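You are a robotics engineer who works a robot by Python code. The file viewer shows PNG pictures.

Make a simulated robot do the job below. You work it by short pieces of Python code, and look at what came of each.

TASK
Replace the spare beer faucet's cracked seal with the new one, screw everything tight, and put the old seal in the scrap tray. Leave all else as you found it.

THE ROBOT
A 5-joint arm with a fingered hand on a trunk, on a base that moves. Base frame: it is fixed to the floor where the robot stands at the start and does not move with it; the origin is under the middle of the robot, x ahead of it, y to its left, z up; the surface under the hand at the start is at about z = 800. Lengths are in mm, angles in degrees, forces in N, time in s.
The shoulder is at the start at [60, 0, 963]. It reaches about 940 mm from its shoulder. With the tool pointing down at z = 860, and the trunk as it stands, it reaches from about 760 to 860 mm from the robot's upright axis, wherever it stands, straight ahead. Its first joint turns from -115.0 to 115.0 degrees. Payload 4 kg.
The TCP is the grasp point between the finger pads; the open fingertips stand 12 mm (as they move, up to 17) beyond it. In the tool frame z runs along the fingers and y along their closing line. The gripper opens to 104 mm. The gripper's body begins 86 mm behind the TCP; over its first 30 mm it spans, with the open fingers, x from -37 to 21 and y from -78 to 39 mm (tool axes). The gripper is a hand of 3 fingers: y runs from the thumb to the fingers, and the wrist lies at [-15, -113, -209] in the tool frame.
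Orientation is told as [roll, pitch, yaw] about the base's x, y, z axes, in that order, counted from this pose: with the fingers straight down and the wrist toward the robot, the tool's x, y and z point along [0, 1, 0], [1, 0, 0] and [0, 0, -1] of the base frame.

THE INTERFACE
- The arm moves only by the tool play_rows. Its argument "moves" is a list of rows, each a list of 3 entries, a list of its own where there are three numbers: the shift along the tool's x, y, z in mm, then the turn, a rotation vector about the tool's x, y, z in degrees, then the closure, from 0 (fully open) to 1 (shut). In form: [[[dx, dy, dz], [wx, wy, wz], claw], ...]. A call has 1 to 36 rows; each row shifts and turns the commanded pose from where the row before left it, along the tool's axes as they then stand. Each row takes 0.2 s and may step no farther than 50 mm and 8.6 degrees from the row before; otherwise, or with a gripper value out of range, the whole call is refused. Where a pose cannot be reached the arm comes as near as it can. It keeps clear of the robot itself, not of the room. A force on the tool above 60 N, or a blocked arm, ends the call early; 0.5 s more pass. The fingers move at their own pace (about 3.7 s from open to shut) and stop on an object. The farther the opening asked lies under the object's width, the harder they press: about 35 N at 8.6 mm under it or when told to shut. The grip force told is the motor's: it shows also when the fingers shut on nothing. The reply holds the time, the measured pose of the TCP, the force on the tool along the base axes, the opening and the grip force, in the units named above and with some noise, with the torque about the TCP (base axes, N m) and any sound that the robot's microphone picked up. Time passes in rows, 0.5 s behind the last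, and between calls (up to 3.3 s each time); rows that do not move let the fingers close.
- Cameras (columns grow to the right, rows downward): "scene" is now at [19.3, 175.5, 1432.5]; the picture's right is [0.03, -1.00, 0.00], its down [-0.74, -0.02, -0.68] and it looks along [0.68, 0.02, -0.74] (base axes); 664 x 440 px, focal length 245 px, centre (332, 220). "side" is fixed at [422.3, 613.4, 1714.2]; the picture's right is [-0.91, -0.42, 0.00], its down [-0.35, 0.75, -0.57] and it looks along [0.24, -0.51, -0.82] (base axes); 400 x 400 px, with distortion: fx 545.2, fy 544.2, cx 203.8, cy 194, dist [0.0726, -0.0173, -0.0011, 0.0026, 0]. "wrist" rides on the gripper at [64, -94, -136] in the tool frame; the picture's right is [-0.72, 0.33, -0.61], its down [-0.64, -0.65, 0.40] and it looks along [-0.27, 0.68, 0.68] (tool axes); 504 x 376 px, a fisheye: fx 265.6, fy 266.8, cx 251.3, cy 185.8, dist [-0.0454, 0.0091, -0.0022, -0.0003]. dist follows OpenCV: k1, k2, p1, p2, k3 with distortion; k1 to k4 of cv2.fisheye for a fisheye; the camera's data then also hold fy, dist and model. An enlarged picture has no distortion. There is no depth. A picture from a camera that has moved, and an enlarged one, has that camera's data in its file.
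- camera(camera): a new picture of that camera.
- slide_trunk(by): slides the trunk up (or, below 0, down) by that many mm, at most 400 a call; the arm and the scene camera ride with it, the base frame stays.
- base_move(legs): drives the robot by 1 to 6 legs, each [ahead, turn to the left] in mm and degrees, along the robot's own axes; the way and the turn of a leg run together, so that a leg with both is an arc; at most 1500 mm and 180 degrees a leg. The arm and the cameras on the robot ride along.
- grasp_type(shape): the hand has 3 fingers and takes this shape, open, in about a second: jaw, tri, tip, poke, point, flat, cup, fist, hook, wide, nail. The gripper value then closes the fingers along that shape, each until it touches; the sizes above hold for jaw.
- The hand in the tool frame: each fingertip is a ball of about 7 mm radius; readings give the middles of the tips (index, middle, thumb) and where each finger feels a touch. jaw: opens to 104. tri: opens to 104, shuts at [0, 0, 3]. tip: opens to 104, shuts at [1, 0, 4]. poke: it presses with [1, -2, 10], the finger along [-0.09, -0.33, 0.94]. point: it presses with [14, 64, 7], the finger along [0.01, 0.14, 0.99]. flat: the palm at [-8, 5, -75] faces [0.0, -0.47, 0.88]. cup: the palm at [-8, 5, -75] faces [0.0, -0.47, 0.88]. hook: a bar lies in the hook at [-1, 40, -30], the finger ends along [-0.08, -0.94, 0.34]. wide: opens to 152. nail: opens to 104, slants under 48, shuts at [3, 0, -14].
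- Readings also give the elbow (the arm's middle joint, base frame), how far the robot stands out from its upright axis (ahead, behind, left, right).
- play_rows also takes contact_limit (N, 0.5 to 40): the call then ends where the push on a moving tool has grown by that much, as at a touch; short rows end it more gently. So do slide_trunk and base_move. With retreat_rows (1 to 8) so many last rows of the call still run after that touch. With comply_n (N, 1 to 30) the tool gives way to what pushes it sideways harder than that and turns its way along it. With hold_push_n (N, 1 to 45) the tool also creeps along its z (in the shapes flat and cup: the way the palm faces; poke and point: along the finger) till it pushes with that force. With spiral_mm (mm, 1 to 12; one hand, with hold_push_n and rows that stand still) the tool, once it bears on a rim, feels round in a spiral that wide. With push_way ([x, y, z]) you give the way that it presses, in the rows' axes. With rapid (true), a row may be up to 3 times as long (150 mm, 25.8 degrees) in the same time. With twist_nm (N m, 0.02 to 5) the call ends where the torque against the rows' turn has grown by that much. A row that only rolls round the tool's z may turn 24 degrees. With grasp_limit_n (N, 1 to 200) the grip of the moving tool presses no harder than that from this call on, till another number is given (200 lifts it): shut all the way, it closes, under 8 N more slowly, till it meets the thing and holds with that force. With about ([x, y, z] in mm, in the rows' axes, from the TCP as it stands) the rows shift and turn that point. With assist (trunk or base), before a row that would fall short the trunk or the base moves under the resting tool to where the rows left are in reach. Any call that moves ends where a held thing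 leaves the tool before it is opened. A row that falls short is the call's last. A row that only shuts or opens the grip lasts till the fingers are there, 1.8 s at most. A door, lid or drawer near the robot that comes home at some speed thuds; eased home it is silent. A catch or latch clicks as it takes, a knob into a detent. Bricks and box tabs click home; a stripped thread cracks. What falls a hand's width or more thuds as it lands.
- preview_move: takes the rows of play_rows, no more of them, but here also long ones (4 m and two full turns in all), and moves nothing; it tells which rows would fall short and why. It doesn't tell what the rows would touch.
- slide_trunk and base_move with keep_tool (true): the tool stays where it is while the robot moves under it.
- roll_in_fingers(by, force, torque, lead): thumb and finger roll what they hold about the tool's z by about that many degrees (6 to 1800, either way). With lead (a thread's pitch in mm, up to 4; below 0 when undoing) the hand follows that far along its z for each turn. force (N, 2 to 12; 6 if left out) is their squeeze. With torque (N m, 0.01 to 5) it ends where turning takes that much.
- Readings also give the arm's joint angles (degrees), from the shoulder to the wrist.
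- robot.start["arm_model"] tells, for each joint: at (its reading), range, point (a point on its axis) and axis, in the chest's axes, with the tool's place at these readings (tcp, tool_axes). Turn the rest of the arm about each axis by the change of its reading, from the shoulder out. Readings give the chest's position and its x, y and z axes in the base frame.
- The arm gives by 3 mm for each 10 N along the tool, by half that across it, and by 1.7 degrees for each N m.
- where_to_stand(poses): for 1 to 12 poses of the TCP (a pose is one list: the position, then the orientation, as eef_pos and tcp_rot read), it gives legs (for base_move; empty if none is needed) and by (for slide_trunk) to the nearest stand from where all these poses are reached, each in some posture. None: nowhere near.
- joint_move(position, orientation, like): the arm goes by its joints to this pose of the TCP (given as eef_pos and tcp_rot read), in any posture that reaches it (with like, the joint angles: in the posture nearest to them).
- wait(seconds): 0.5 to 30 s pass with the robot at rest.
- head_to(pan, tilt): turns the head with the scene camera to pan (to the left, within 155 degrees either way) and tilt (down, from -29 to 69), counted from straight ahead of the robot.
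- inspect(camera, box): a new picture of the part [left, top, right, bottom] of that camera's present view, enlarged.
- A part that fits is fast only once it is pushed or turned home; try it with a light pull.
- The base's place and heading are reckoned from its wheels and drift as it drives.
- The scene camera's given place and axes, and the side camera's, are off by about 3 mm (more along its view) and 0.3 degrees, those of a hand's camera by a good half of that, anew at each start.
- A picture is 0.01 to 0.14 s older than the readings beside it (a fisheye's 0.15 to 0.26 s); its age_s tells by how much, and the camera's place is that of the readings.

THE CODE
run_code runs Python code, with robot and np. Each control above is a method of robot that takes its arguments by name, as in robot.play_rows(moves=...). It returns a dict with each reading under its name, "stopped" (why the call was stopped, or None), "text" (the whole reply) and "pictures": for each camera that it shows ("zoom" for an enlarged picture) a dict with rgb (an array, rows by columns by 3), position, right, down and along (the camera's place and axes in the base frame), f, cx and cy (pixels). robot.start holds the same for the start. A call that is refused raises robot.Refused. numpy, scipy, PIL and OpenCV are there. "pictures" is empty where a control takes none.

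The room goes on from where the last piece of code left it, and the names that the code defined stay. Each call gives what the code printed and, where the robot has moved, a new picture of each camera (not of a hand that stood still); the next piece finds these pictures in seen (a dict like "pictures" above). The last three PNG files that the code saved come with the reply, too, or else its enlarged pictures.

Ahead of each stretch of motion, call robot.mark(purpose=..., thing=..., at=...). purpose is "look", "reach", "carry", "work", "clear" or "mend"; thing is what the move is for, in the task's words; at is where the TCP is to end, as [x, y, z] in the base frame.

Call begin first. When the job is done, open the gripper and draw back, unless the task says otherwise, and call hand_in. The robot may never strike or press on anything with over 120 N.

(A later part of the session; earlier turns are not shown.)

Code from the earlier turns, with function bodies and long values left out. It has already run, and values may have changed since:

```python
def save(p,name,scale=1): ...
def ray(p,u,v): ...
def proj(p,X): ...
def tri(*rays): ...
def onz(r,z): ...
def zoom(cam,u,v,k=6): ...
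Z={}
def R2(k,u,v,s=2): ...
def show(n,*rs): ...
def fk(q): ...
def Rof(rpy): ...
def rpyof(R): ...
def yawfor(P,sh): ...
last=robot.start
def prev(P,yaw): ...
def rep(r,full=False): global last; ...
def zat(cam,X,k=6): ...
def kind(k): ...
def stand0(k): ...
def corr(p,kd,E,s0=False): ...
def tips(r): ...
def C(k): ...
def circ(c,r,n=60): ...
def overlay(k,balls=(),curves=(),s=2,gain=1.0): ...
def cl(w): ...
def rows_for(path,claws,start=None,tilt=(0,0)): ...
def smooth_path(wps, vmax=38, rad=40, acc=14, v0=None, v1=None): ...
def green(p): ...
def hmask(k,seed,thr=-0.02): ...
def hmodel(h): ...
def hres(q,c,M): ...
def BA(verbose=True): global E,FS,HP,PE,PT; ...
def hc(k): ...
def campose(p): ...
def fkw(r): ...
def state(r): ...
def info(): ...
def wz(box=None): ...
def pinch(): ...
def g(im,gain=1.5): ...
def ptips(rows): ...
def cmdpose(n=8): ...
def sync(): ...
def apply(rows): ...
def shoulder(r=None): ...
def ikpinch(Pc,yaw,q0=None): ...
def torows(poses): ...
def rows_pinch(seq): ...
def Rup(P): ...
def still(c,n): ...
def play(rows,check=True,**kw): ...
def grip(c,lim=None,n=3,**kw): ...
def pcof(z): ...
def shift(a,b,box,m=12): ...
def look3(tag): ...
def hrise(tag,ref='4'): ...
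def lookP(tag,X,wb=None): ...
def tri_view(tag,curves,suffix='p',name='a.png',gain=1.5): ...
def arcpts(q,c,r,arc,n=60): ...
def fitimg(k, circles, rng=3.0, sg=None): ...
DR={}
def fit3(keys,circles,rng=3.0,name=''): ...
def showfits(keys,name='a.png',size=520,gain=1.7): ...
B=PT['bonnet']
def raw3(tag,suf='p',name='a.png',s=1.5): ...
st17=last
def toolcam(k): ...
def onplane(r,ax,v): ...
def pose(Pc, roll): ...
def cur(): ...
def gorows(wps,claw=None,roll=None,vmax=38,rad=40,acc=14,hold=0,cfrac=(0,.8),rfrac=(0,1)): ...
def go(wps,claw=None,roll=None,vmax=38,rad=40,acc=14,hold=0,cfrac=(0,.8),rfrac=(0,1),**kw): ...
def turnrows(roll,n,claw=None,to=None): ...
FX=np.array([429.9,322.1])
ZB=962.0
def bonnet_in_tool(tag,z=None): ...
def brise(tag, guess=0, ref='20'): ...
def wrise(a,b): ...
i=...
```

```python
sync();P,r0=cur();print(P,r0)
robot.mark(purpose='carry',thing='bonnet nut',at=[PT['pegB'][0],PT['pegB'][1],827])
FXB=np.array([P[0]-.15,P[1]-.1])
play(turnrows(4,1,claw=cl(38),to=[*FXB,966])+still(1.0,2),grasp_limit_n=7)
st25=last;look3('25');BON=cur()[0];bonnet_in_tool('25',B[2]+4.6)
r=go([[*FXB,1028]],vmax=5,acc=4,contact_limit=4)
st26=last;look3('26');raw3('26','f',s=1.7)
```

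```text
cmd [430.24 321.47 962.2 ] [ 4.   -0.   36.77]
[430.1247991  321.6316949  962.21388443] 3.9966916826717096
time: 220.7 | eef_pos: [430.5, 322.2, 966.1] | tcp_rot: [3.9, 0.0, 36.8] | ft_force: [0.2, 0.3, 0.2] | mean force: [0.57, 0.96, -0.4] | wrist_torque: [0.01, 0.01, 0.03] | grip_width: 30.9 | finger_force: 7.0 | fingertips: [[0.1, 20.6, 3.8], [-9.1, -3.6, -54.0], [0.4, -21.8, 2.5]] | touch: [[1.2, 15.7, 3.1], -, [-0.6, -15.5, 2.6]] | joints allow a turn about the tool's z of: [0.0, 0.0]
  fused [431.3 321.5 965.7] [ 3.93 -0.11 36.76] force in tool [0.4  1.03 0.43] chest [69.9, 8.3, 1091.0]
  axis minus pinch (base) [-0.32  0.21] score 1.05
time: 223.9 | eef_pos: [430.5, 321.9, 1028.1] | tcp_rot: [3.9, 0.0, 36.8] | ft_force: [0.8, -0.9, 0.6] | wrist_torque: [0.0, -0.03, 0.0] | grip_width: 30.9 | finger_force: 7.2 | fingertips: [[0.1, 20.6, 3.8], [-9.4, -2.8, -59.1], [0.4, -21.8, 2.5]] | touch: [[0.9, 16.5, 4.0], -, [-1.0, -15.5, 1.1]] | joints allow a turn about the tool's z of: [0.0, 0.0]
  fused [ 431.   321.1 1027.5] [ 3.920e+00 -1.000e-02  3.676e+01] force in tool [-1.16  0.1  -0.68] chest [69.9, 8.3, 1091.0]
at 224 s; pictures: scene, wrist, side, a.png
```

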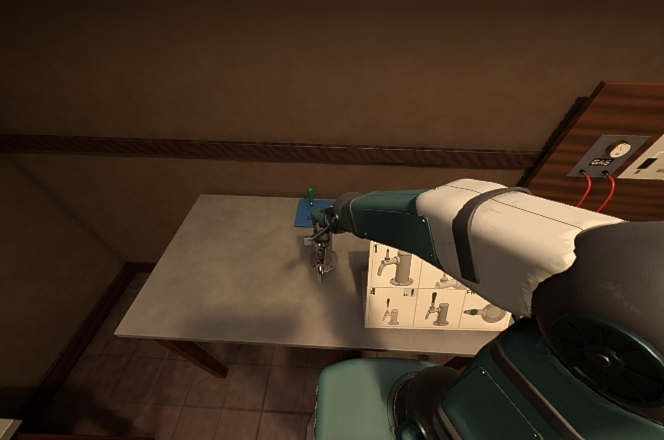

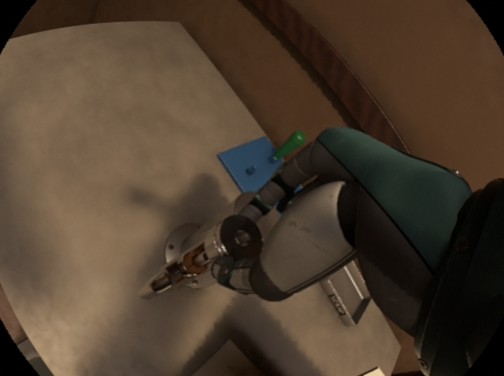

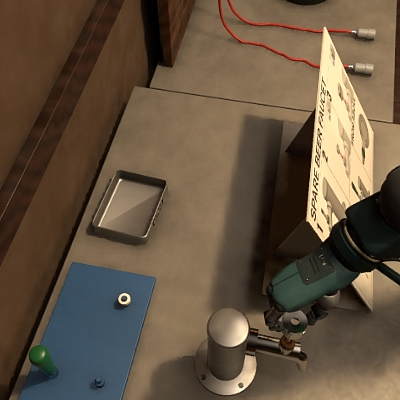

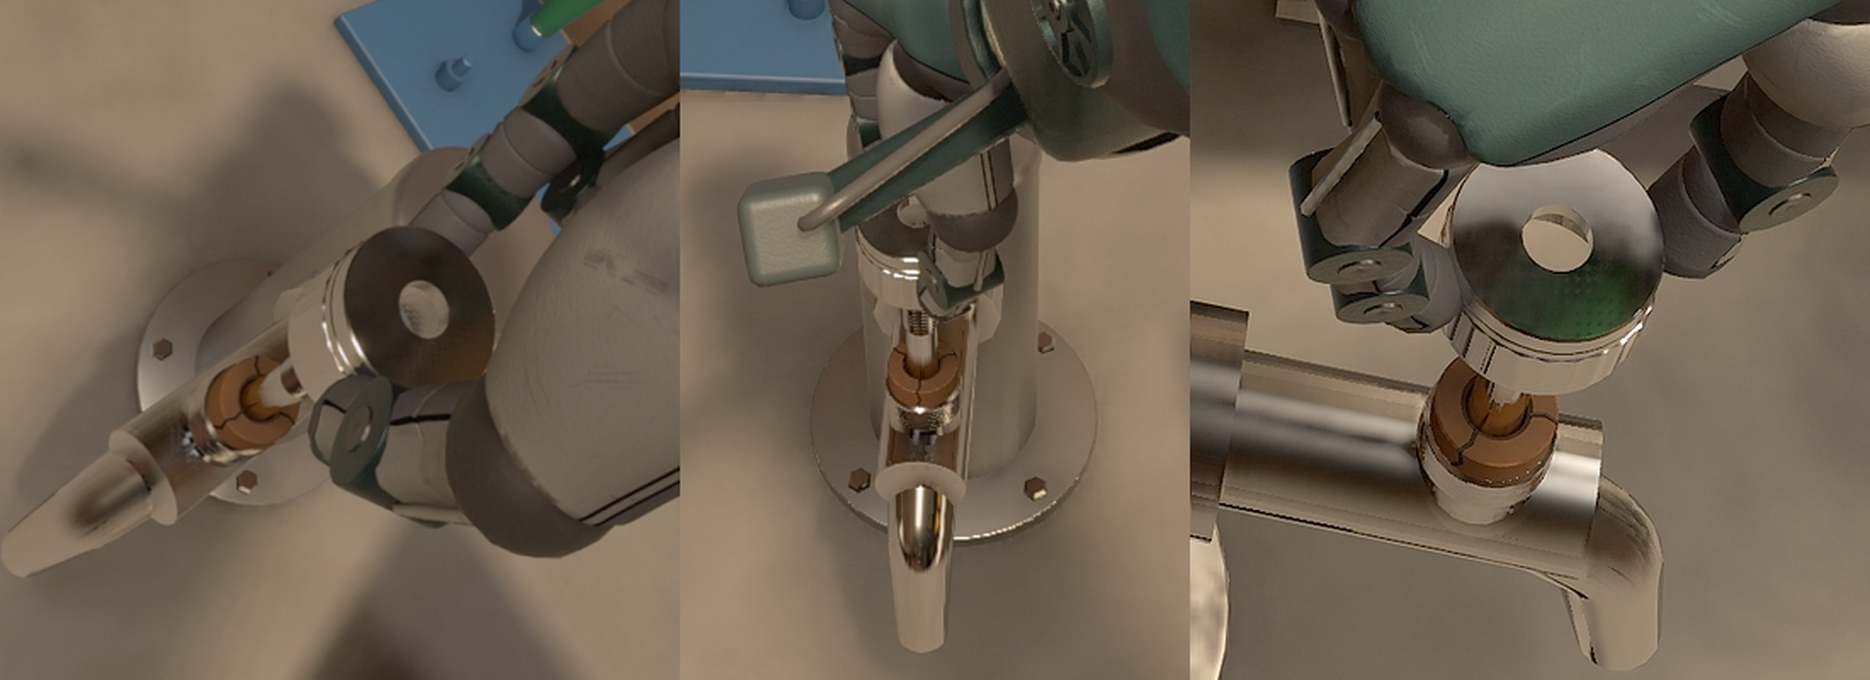

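```python
p,R=state(st17);q=C('si17_f')
def tr(u,v,x):
    o,d=ray(q,(u-500)/2,v/2);return onplane((R.T@(o-p),R.T@d),0,x).round(1)
print('mid MCP edge',tr(640,175,-19),'mid PIP edge',tr(603,295,-15),'idx MCP edge',tr(728,330,12),'idx PIP edge',tr(598,440,6),'palm edge',tr(668,100,-26))
p,R=pose([682.2,456.8,827],4);print('handle in tool',(R.T@(np.array([760.3,474.9,897])-p)).round(1),(R.T@(np.array([760.3,474.9,850])-p)).round(1))
K=['wr26_f','sc26_f','si26_f']
for rr in(9.5,9.8,10.1,10.4): print(rr,[round(fitimg(k,[(B-[0,0,3.5],rr,(-120,120))],2)[3],3) for k in K])
Xo,_=fit3(K,[(B-[0,0,3.5],10,(-120,120)),(B-[0,0,3.5],5.6,(-100,100))],2,'old seal top')
Xn,_=fit3(K[::2],[(B+[0,0,66.6],16.3,(-180,180)),(B+[0,0,66.6],5.5,(-180,180))],2,'nut top')
p,R=state(st26);NUT_T=R.T@(Xn-p);print(NUT_T)
showfits(K,size=600)
```

```text
mid MCP edge [-19.   36.4 -64.8] mid PIP edge [-15.   40.5 -37.2] idx MCP edge [ 12.   39.5 -90.3] idx PIP edge [  6.   50.  -46.2] palm edge [-26.   30.2 -68.7]
handle in tool [-19.8  76.2 -71.6] [-23.1  76.2 -24.7]
9.5 [np.float64(0.876), np.float64(0.752), np.float64(0.863)]
9.8 [np.float64(0.934), np.float64(0.841), np.float64(0.971)]
10.1 [np.float64(1.079), np.float64(0.9), np.float64(1.209)]
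10.4 [np.float64(1.191), np.float64(0.919), np.float64(1.178)]
old seal top [430.01 322.16 961.3 ] [1.34 1.15 0.22]
nut top [ 429.65  321.73 1035.57] [0.59 0.59]
[ 1.88170097 -0.67264499 -7.94371859]
at 224 s; pictures: a.png
```

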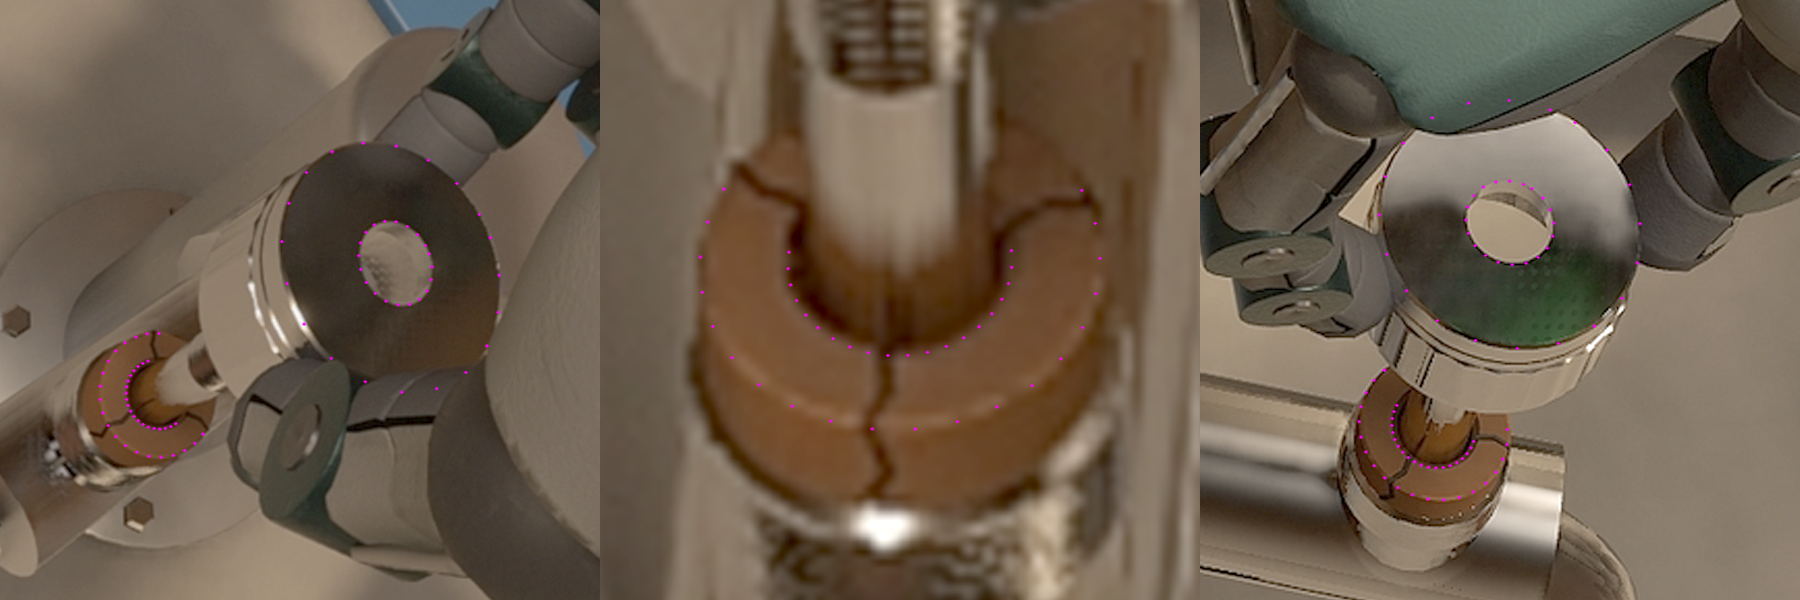

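```python
BPG=PT['pegB'].copy()
robot.mark(purpose='carry',thing='bonnet nut',at=[BPG[0],BPG[1],827])
go([[490,354,1036],[640,435,1015],[BPG[0],BPG[1],930],[BPG[0],BPG[1],866]],vmax=36,acc=9,rad=[30,60,35],hold=2)
st27=last
lookP('27',BPG+[0,0,10],[175,205,275,290]);Z['wr27_f']=wz()
Z['sc27_f']=zoom('scene',322,256,8);Z['si27_f']=zoom('side',289,342,8)
raw3('27',s=1.7)
```

```text
time: 227.4 | eef_pos: [681.6, 456.8, 865.9] | tcp_rot: [3.8, 0.0, 31.3] | ft_force: [-0.4, 0.5, -0.9] | mean force: [-0.04, 0.06, -0.02] | wrist_torque: [0.0, 0.01, 0.02] | grip_width: 30.9 | finger_force: 6.9 | fingertips: [[0.1, 20.6, 3.8], [-9.4, -2.8, -59.1], [0.4, -21.8, 2.5]] | touch: [[2.0, 15.6, 4.4], -, [-1.9, -16.3, 1.9]] | joints allow a turn about the tool's z of: [0.0, 0.0]
  fused [682.5 456.3 865.4] [ 3.81 -0.13 31.42] force in tool [ 0.07 -0.    0.02] chest [69.8, 8.3, 1091.0]
at 227 s; pictures: scene, wrist, side, a.png
```

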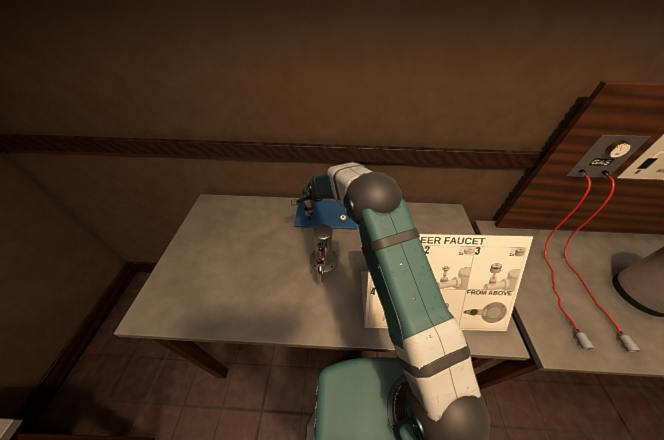

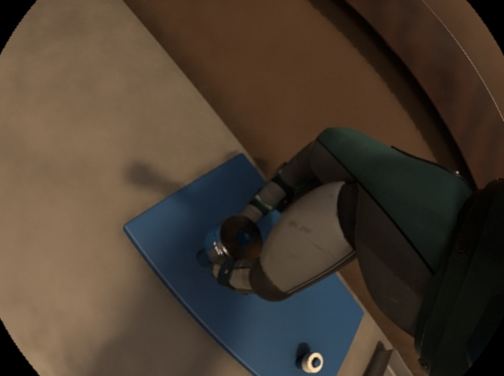

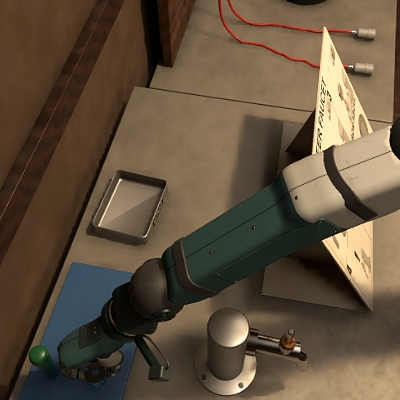

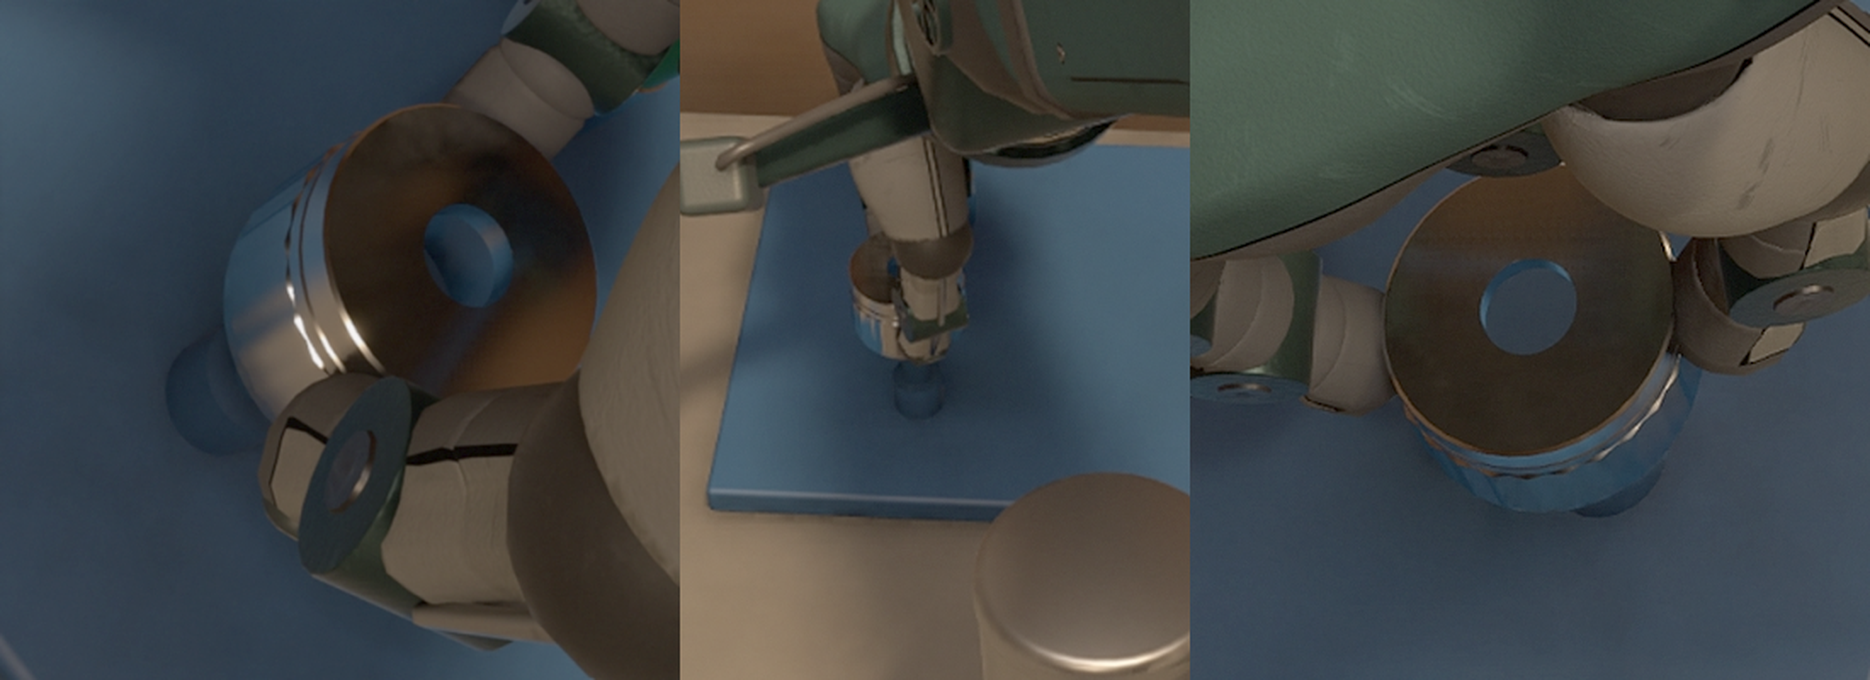

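```python
K=['wr27_p','sc27_p','si27_p'];pb=np.r_[BPG[:2],809.7]
for rr in(7.2,7.5,7.8,8.1): print(rr,[round(fitimg(k,[(pb,rr,(-80,80))],2.5)[3],3) for k in K+['si_p','wr16_b']])
Xp,rp=fit3(K,[(pb,7.6,(-70,70))],2.5,'peg foot')
nt=np.r_[BPG[:2],870.5]
Xn,rn=fit3(K[::2],[(nt,16.3,(-180,180)),(nt,5.5,(-180,180))],2.5,'nut top')
Xl,rl=fit3(K,[(nt-[0,0,22],16.6,(-85,85))],2.5,'nut bottom')
for z in(870,871,872):
    print(z,[(onz(a,z)-onz(b,809.7))[:2].round(2) for a,b in zip(rn,rp[::2])],[(onz(a,z-22)-onz(b,809.7))[:2].round(2) for a,b in zip(rl,rp)])
showfits(K,size=600)
```

```text
7.2 [np.float64(0.605), np.float64(0.715), np.float64(0.673), np.float64(1.138), np.float64(0.676)]
7.5 [np.float64(0.658), np.float64(0.718), np.float64(0.67), np.float64(1.159), np.float64(0.728)]
7.8 [np.float64(0.634), np.float64(0.712), np.float64(0.669), np.float64(1.109), np.float64(0.837)]
8.1 [np.float64(0.565), np.float64(0.695), np.float64(0.654), np.float64(1.026), np.float64(0.636)]
peg foot [682.29 456.87 811.28] [0.89 0.49 0.41]
nut top [680.56 456.98 872.5 ] [0.65 0.65]
nut bottom [683.75 456.37 847.11] [0.57 1.98 2.35]
870 [array([-1.2 , -0.12]), array([-1.33,  0.35])] [array([-1.64, -0.24]), array([-1.64, -0.13]), array([ 3. , -1.9])]
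871 [array([-1.98, -0.13]), array([-1.64,  0.53])] [array([-2.32, -0.25]), array([-2.54, -0.52]), array([ 2.7 , -1.71])]
872 [array([-2.77, -0.15]), array([-1.95,  0.72])] [array([-2.99, -0.26]), array([-3.44, -0.91]), array([ 2.39, -1.53])]
at 227 s; pictures: a.png
```

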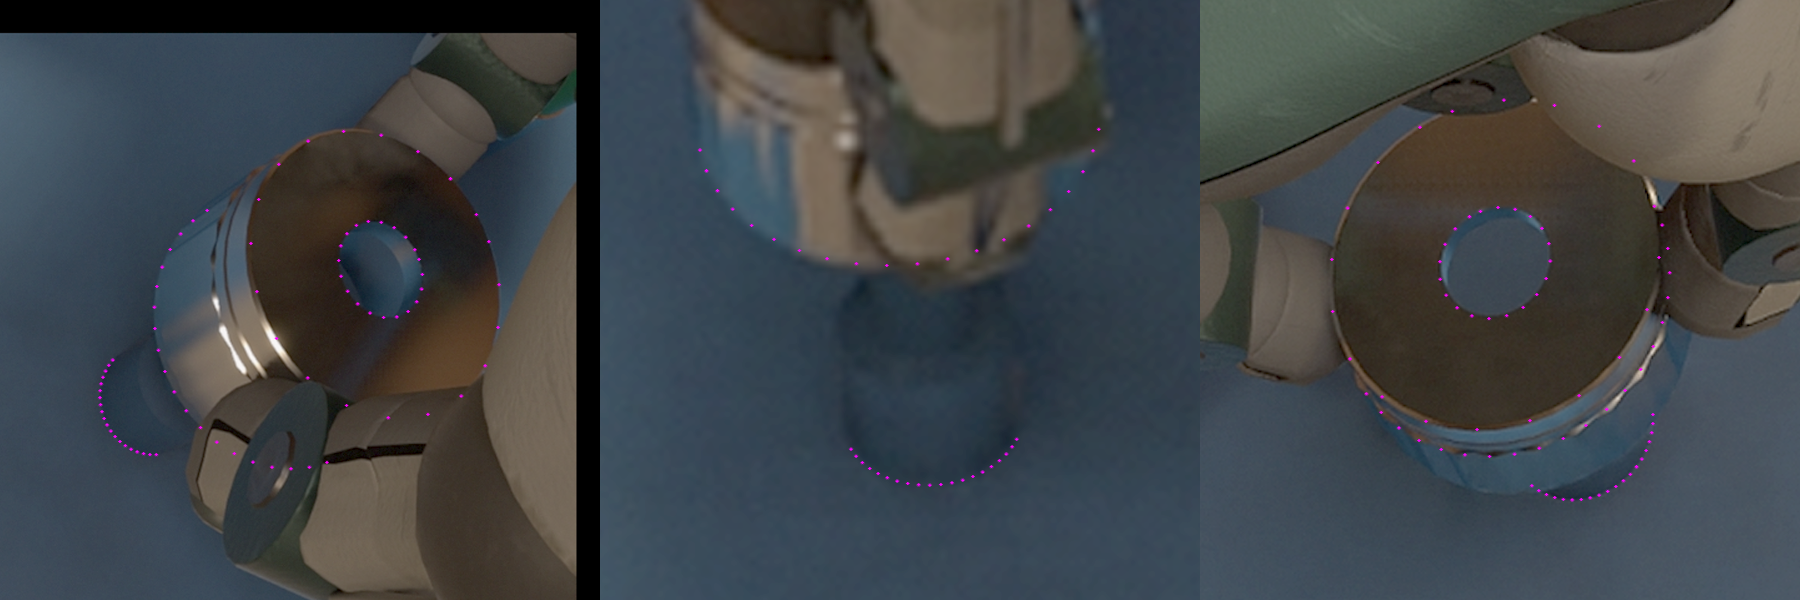

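```python
x,y,z=cur()[0]+[1.1,0,0]
robot.mark(purpose='carry',thing='bonnet nut',at=[x,y,827])
go([[x,y,z-8],[x,y,827]],vmax=4,acc=2,rad=4,contact_limit=3,hold=2)
st28=last;lookP('28',BPG+[0,0,0],[175,205,275,290]);raw3('28',s=1.7)
```

```text
time: 230.5 | eef_pos: [682.2, 457.3, 829.1] | tcp_rot: [3.8, -0.1, 31.3] | ft_force: [-0.7, -0.5, 1.7] | wrist_torque: [-0.01, 0.0, -0.01] | grip_width: 28.2 | finger_force: 7.2 | fingertips: [[-0.4, 21.4, 4.1], [-9.4, -2.8, -59.1], [1.6, -22.0, 2.3]] | touch: [[0.2, 16.4, 4.0], -, [0.4, -15.5, 1.9]] | joints allow a turn about the tool's z of: [0.0, 0.0] | stopped in row 13: the force on the tool changed by as much as was asked; the commanded pose now lies on the row's line, as far along as the tool got
  fused [683.3 456.8 829.1] [ 3.82 -0.24 31.42] force in tool [ 0.05 -0.85 -1.7 ] chest [69.7, 8.2, 1091.0]
  cmd [682.64 456.81 828.31] [ 3.82 -0.17 31.42]
at 231 s; pictures: scene, wrist, side, a.png
```

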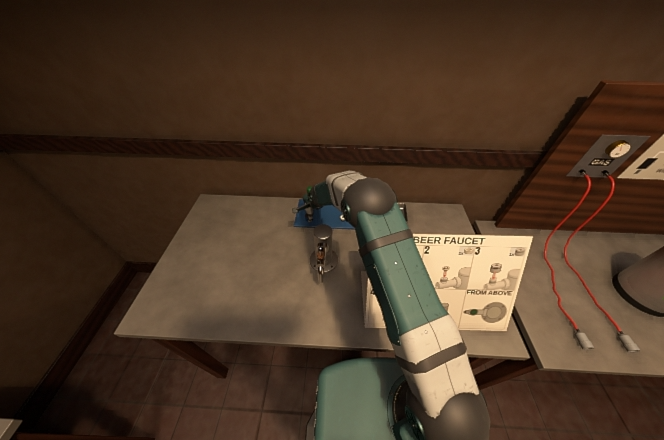

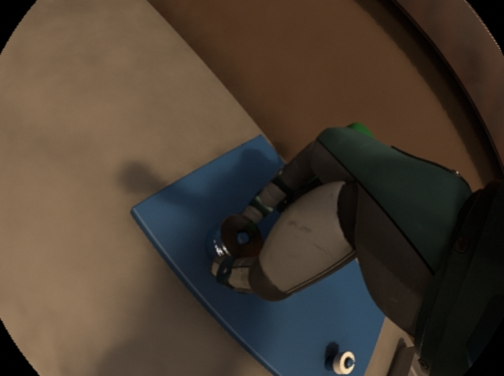

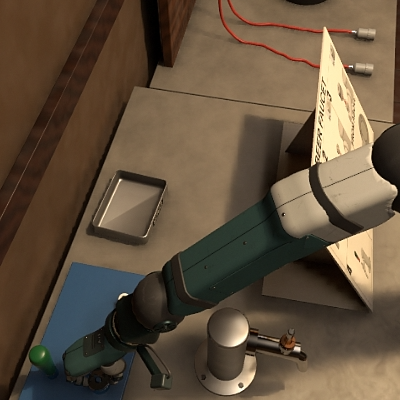

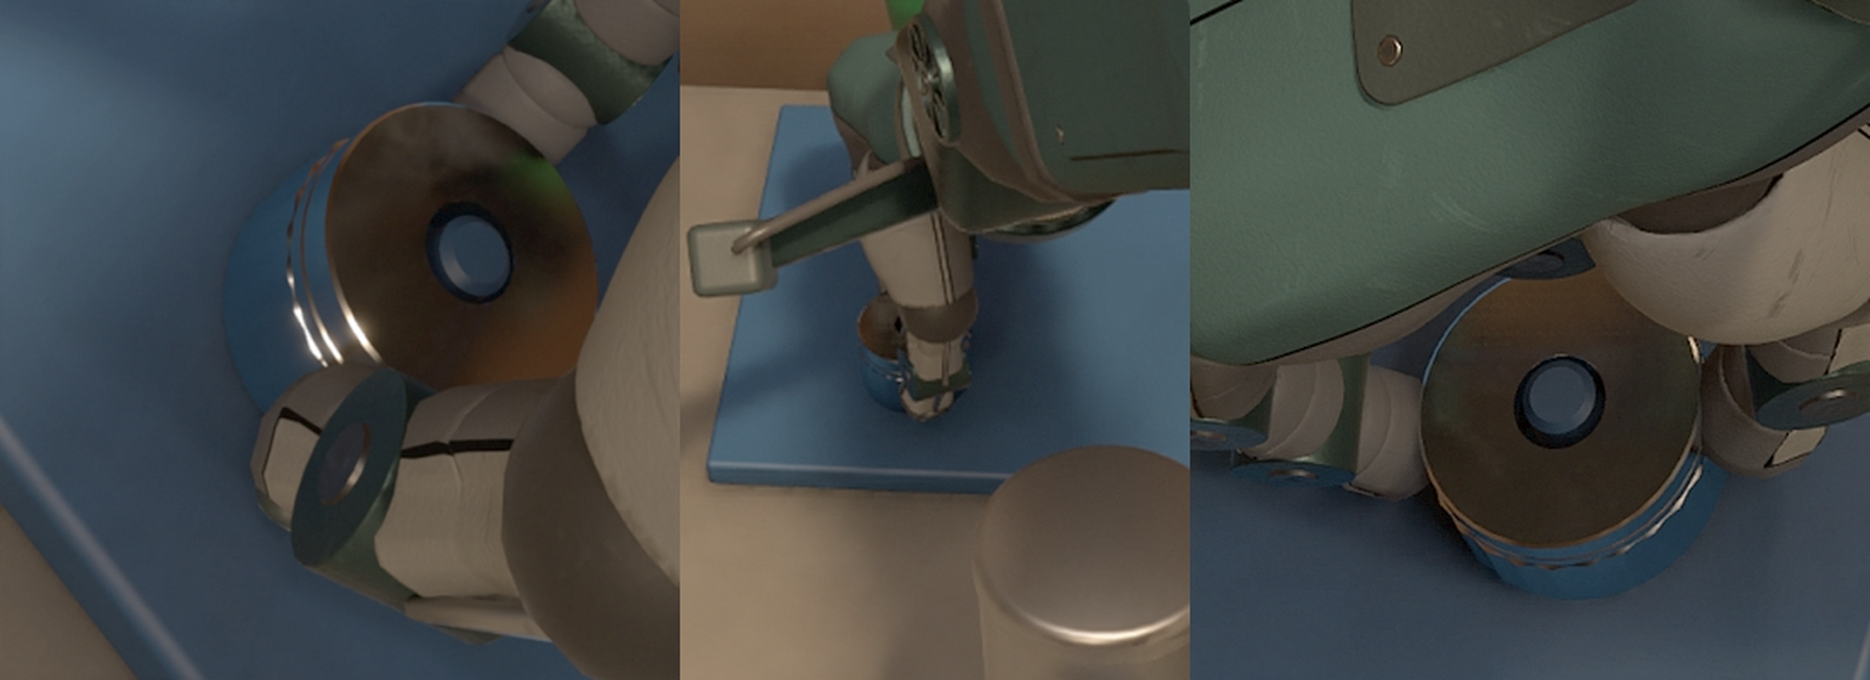

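```python
BPICK=np.array([x-.2,y,828.5]);Z['wr28_f']=wz();Z['wr28_s']=wz([318,335,368,376])
K=['sc27_f','si27_f']
Xo,_=fit3(K,[(B-[0,0,3.5],10.2,(-120,120)),(B-[0,0,3.5],5.6,(-100,100))],2,'old seal top')
Xs,_=fit3(K,[(B+[0,0,31],3.8,(-180,180))],1.5,'stem top')
cv=[circ(Xo,10.2,40),circ(Xo-[0,0,7],10.5,40),circ(Xs,3.8,20)]
save(np.hstack([overlay('sc27_f',[],cv,s=4,gain=1.5)[400:1200,1000:1600],overlay('si27_f',[],cv,gain=1.5)]),'a.png')
q=C('si_s');So=PT['seal']
cv=[circ(So,10.2,40),circ(So-[0,0,7],10.5,40),circ(np.r_[So[:2],809.7],7.3,30)]
save(np.hstack([overlay('sc_m',[],cv,s=6,gain=1.5)[1000:1600,2350:2950],overlay('wr28_s',[],cv,s=1.5,gain=1.5)[100:700,50:750]]),'b.png')
for k in K: DR[k]=[]
```

```text
old seal top [429.54 322.09 960.7 ] [0.28 0.28]
stem top [429.66 321.7  996.58] [0.1 0.1]
at 231 s; pictures: a.png, b.png
```

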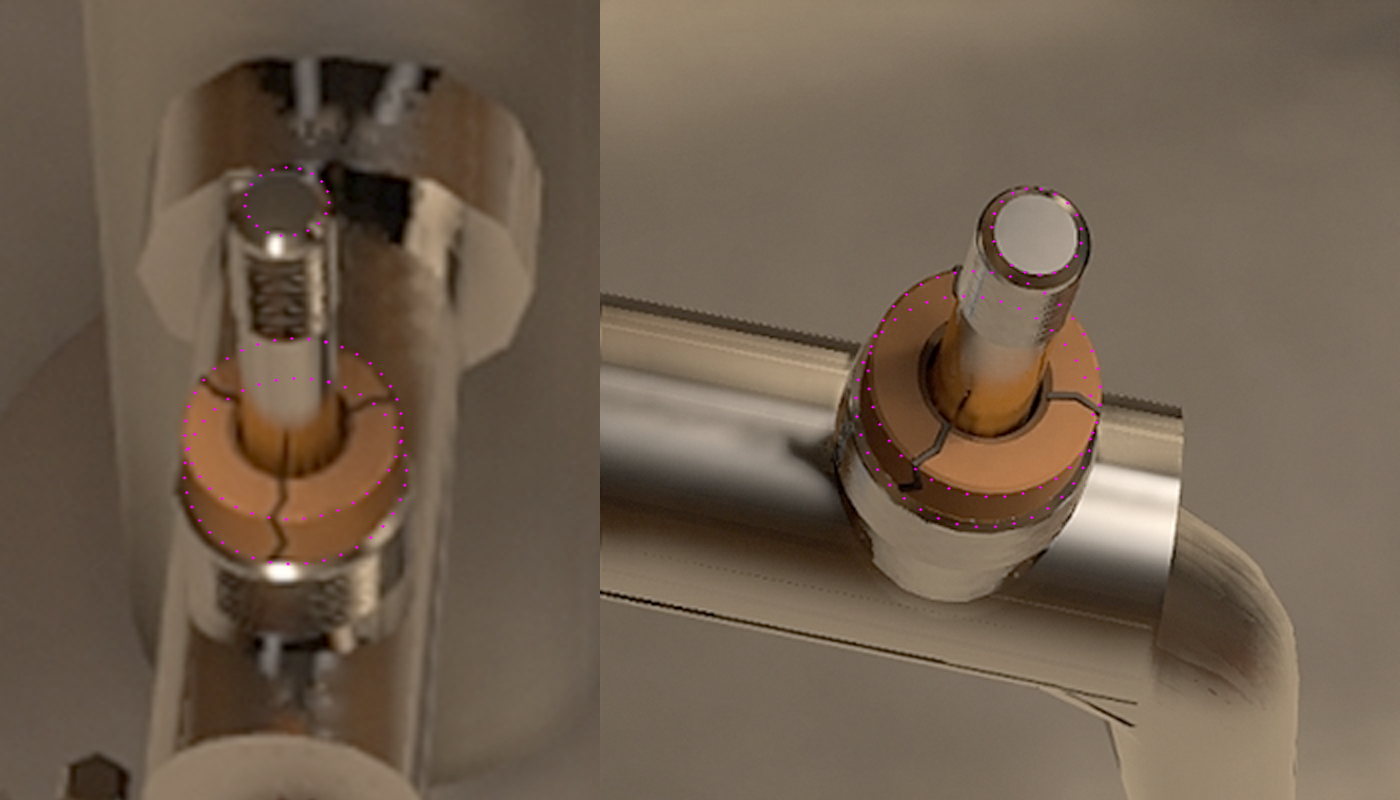

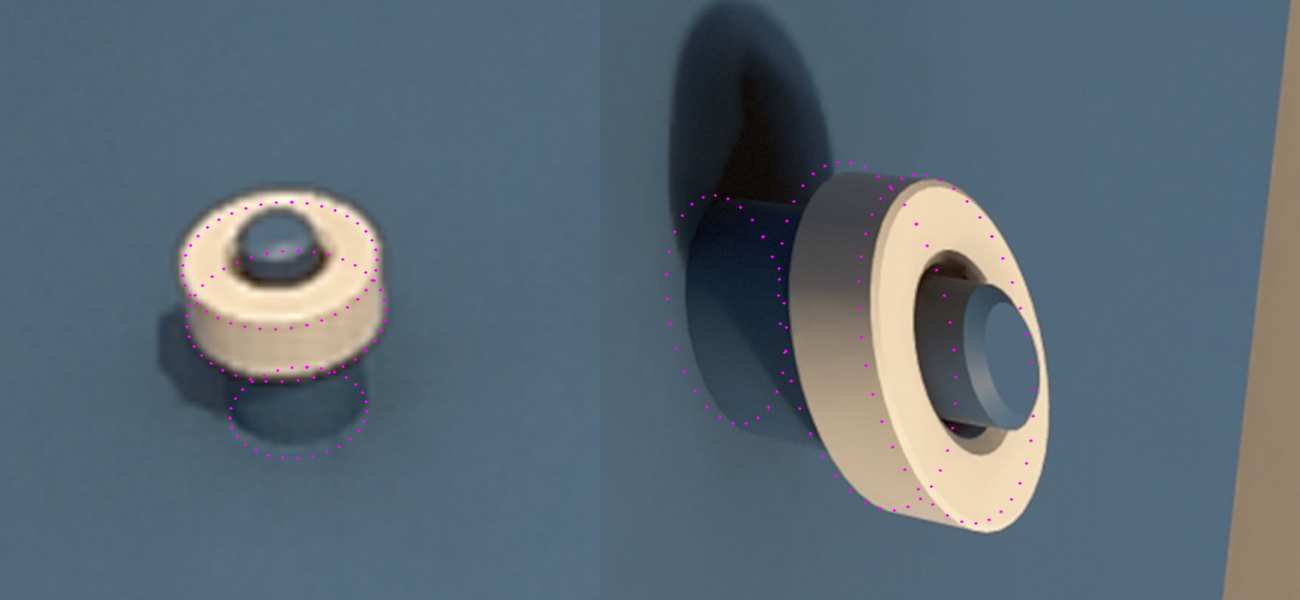

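```python
robot.mark(purpose='clear',thing='bonnet nut',at=[BPICK[0],BPICK[1],900])
grip(cl(40),n=1)
FXS=np.array([430.0,321.7])
robot.mark(purpose='reach',thing='old seal',at=[*FXS,961.5])
go([[BPICK[0]-.5,BPICK[1],925],[640,435,1020],[*FXS,1052],[*FXS,972]],claw=cl(31),cfrac=(.25,.7),roll=7,rfrac=(.2,.8),rad=[35,60,38],acc=11,hold=2)
st29=last;look3('29')
SO=np.array([429.4,322.0,961.3])
def in_tool(k,circles,rng=2.5):
    _,u,U,s=fitimg(k,circles,rng);p,R=state(last);DR[k]=[U]
    o,d=ray(toolcam(k),*u);X=onz((p+R@o,R@d),circles[0][0][2]);c=p+R@[-.2,.45,3.7]
    print('  centre minus pinch (base)',(X-c)[:2].round(2),'score',round(s,2));return (X-c)[:2]
in_tool('wr29_f',[(SO+[0,0,35.3],3.5,(-180,180))]);in_tool('wr29_f',[(SO,10.2,(-120,120)),(SO,5.6,(-100,100))]);raw3('29','f',s=1.7)
```

```text
time: 231.8 | eef_pos: [682.2, 457.5, 828.7] | tcp_rot: [3.8, 0.0, 31.3] | ft_force: [0.0, 0.2, -0.4] | mean force: [-0.28, 0.01, 0.29] | wrist_torque: [0.01, 0.0, 0.02] | grip_width: 39.3 | finger_force: 0.1 | fingertips: [[0.8, 28.9, 4.1], [-8.8, -3.8, -48.1], [-0.1, -27.7, 2.3]] | joints allow a turn about the tool's z of: [0.0, 0.0]
  fused [683.  456.7 828. ] [ 3.81 -0.13 31.42] force in tool [ 0.17 -0.23 -0.28] chest [69.8, 8.3, 1091.0]
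time: 235.7 | eef_pos: [430.9, 322.0, 971.2] | tcp_rot: [7.0, 0.2, 32.6] | ft_force: [0.2, 0.1, -0.1] | mean force: [0.01, 0.11, -0.07] | wrist_torque: [0.03, -0.02, 0.01] | grip_width: 29.8 | finger_force: 0.2 | fingertips: [[0.2, 22.2, 3.9], [-9.0, -4.5, -48.6], [0.1, -23.2, 3.7]] | joints allow a turn about the tool's z of: [0.0, 0.0]
  fused [431.3 321.2 970.3] [ 6.91  0.05 32.47] force in tool [0.08 0.07 0.08] chest [69.8, 8.3, 1091.0]
  centre minus pinch (base) [-0.98  0.89] score 1.24
  centre minus pinch (base) [-0.99  0.91] score 1.01
at 236 s; pictures: scene, wrist, side, a.png
```

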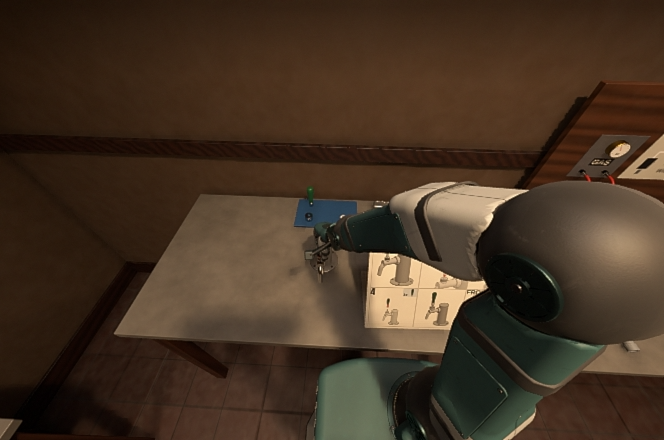

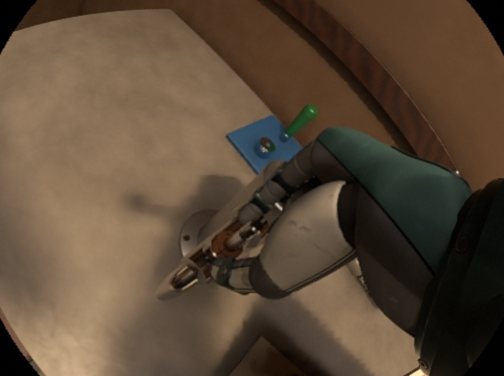

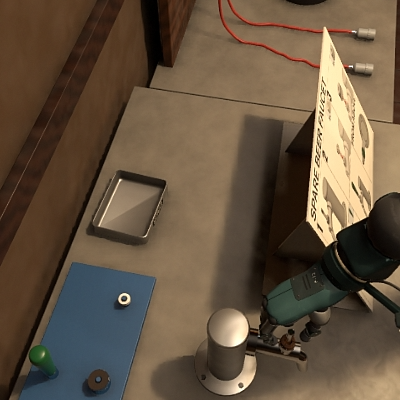

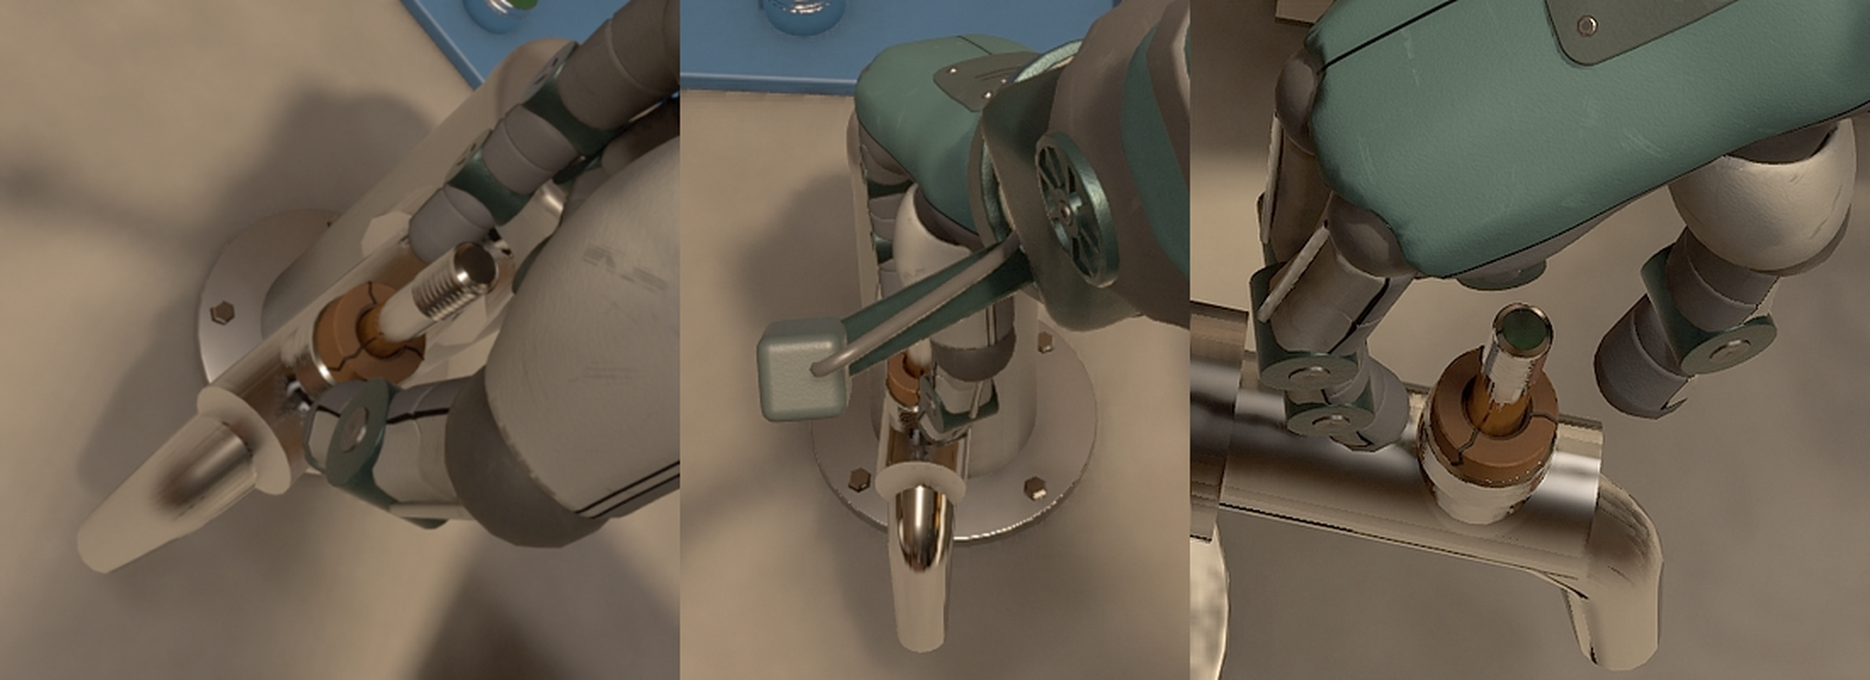

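```python
FXS=FXS+[-.9,.9]
robot.mark(purpose='reach',thing='old seal',at=[*FXS,963])
go([[*FXS,963.0]],vmax=5,acc=5)
Z['wr30_f']=wz();d=in_tool('wr30_f',[(SO,10.2,(-120,120)),(SO,5.6,(-100,100))])
zf=state(last)[0][2]
if np.linalg.norm(d)<0.9 and abs(zf-961.5)<1.1:
    grip(1.0,5,n=2);st30=last;look3('30');in_tool('wr30_f',[(SO,10.2,(-120,120)),(SO,5.6,(-100,100))]);raw3('30','f',s=1.7)
```

```text
time: 236.7 | eef_pos: [429.2, 322.5, 961.4] | tcp_rot: [7.0, 0.1, 32.7] | ft_force: [-0.2, -1.0, 0.6] | wrist_torque: [0.02, 0.01, -0.01] | grip_width: 29.8 | finger_force: 0.1 | fingertips: [[0.2, 22.2, 3.9], [-9.0, -4.5, -48.6], [0.1, -23.2, 3.7]] | joints allow a turn about the tool's z of: [0.0, 0.0]
  fused [429.8 321.9 961.4] [ 7.03  0.07 32.51] force in tool [-0.66 -0.71 -0.68] chest [69.8, 8.3, 1091.0]
  centre minus pinch (base) [-0.49 -0.82] score 1.02
at 237 s; pictures: scene, wrist, side, 323_zoom.png
```

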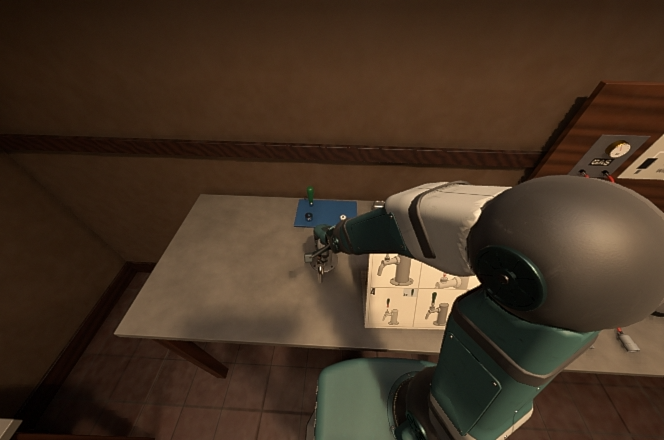

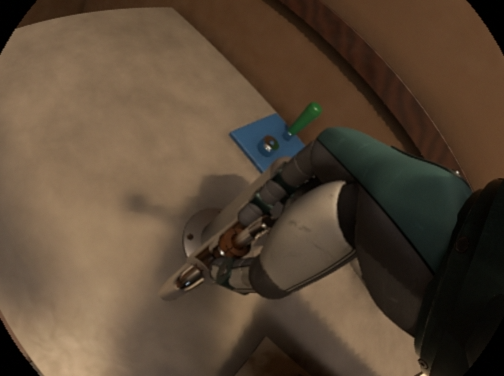

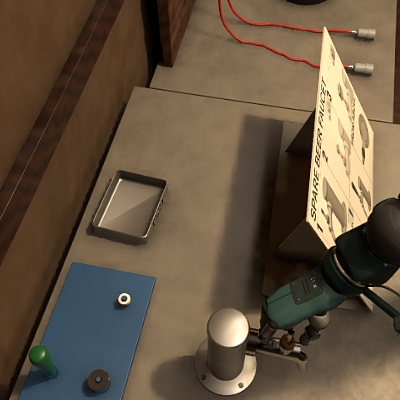

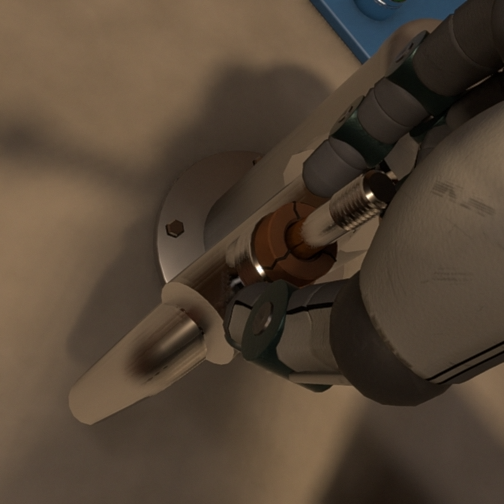

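```python
grip(1.0,5,n=2);st30=last;look3('30');in_tool('wr30_f',[(SO,10.2,(-120,120)),(SO,5.6,(-100,100))])
robot.mark(purpose='carry',thing='old seal',at=[800,150,825])
r=go([[FXS[0]-.2,FXS[1]-.3,1016]],vmax=5,acc=3,contact_limit=4)
st31=last;look3('31');raw3('30','f',s=1.5);raw3('31','f',name='b.png',s=1.5)
```

```text
time: 238.2 | eef_pos: [429.1, 322.4, 961.5] | tcp_rot: [7.0, 0.1, 32.7] | ft_force: [0.0, 0.1, -0.3] | mean force: [-0.05, 0.08, 0.34] | wrist_torque: [-0.01, 0.01, -0.02] | grip_width: 12.2 | finger_force: 5.1 | fingertips: [[0.2, 15.9, 4.5], [-8.3, -4.1, -52.9], [-0.3, -14.1, 2.7]] | touch: [[-0.6, 11.7, 4.0], -, [-0.2, -8.6, 2.7]] | joints allow a turn about the tool's z of: [0.0, 0.0]
  fused [429.8 321.8 961.5] [ 7.03  0.07 32.51] force in tool [ 0.14  0.   -0.33] chest [69.8, 8.2, 1091.0]
  centre minus pinch (base) [ 1.63 -0.28] score 0.76
time: 241.1 | eef_pos: [429.0, 322.4, 1016.0] | tcp_rot: [7.1, -0.1, 32.6] | ft_force: [-0.6, -0.3, -0.1] | wrist_torque: [0.0, -0.02, 0.03] | grip_width: 11.5 | finger_force: 5.3 | fingertips: [[0.2, 15.9, 4.5], [-7.9, -4.7, -55.9], [-0.3, -14.1, 2.7]] | touch: [[-0.1, 10.7, 4.9], -, [-0.3, -9.5, 3.0]] | joints allow a turn about the tool's z of: [0.0, 0.0]
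  fused [ 430.   322.  1015.8] [ 6.99 -0.04 32.59] force in tool [ 0.06 -0.67  0.11] chest [69.8, 8.2, 1091.0]
at 241 s; pictures: scene, wrist, side, a.png, b.png
```

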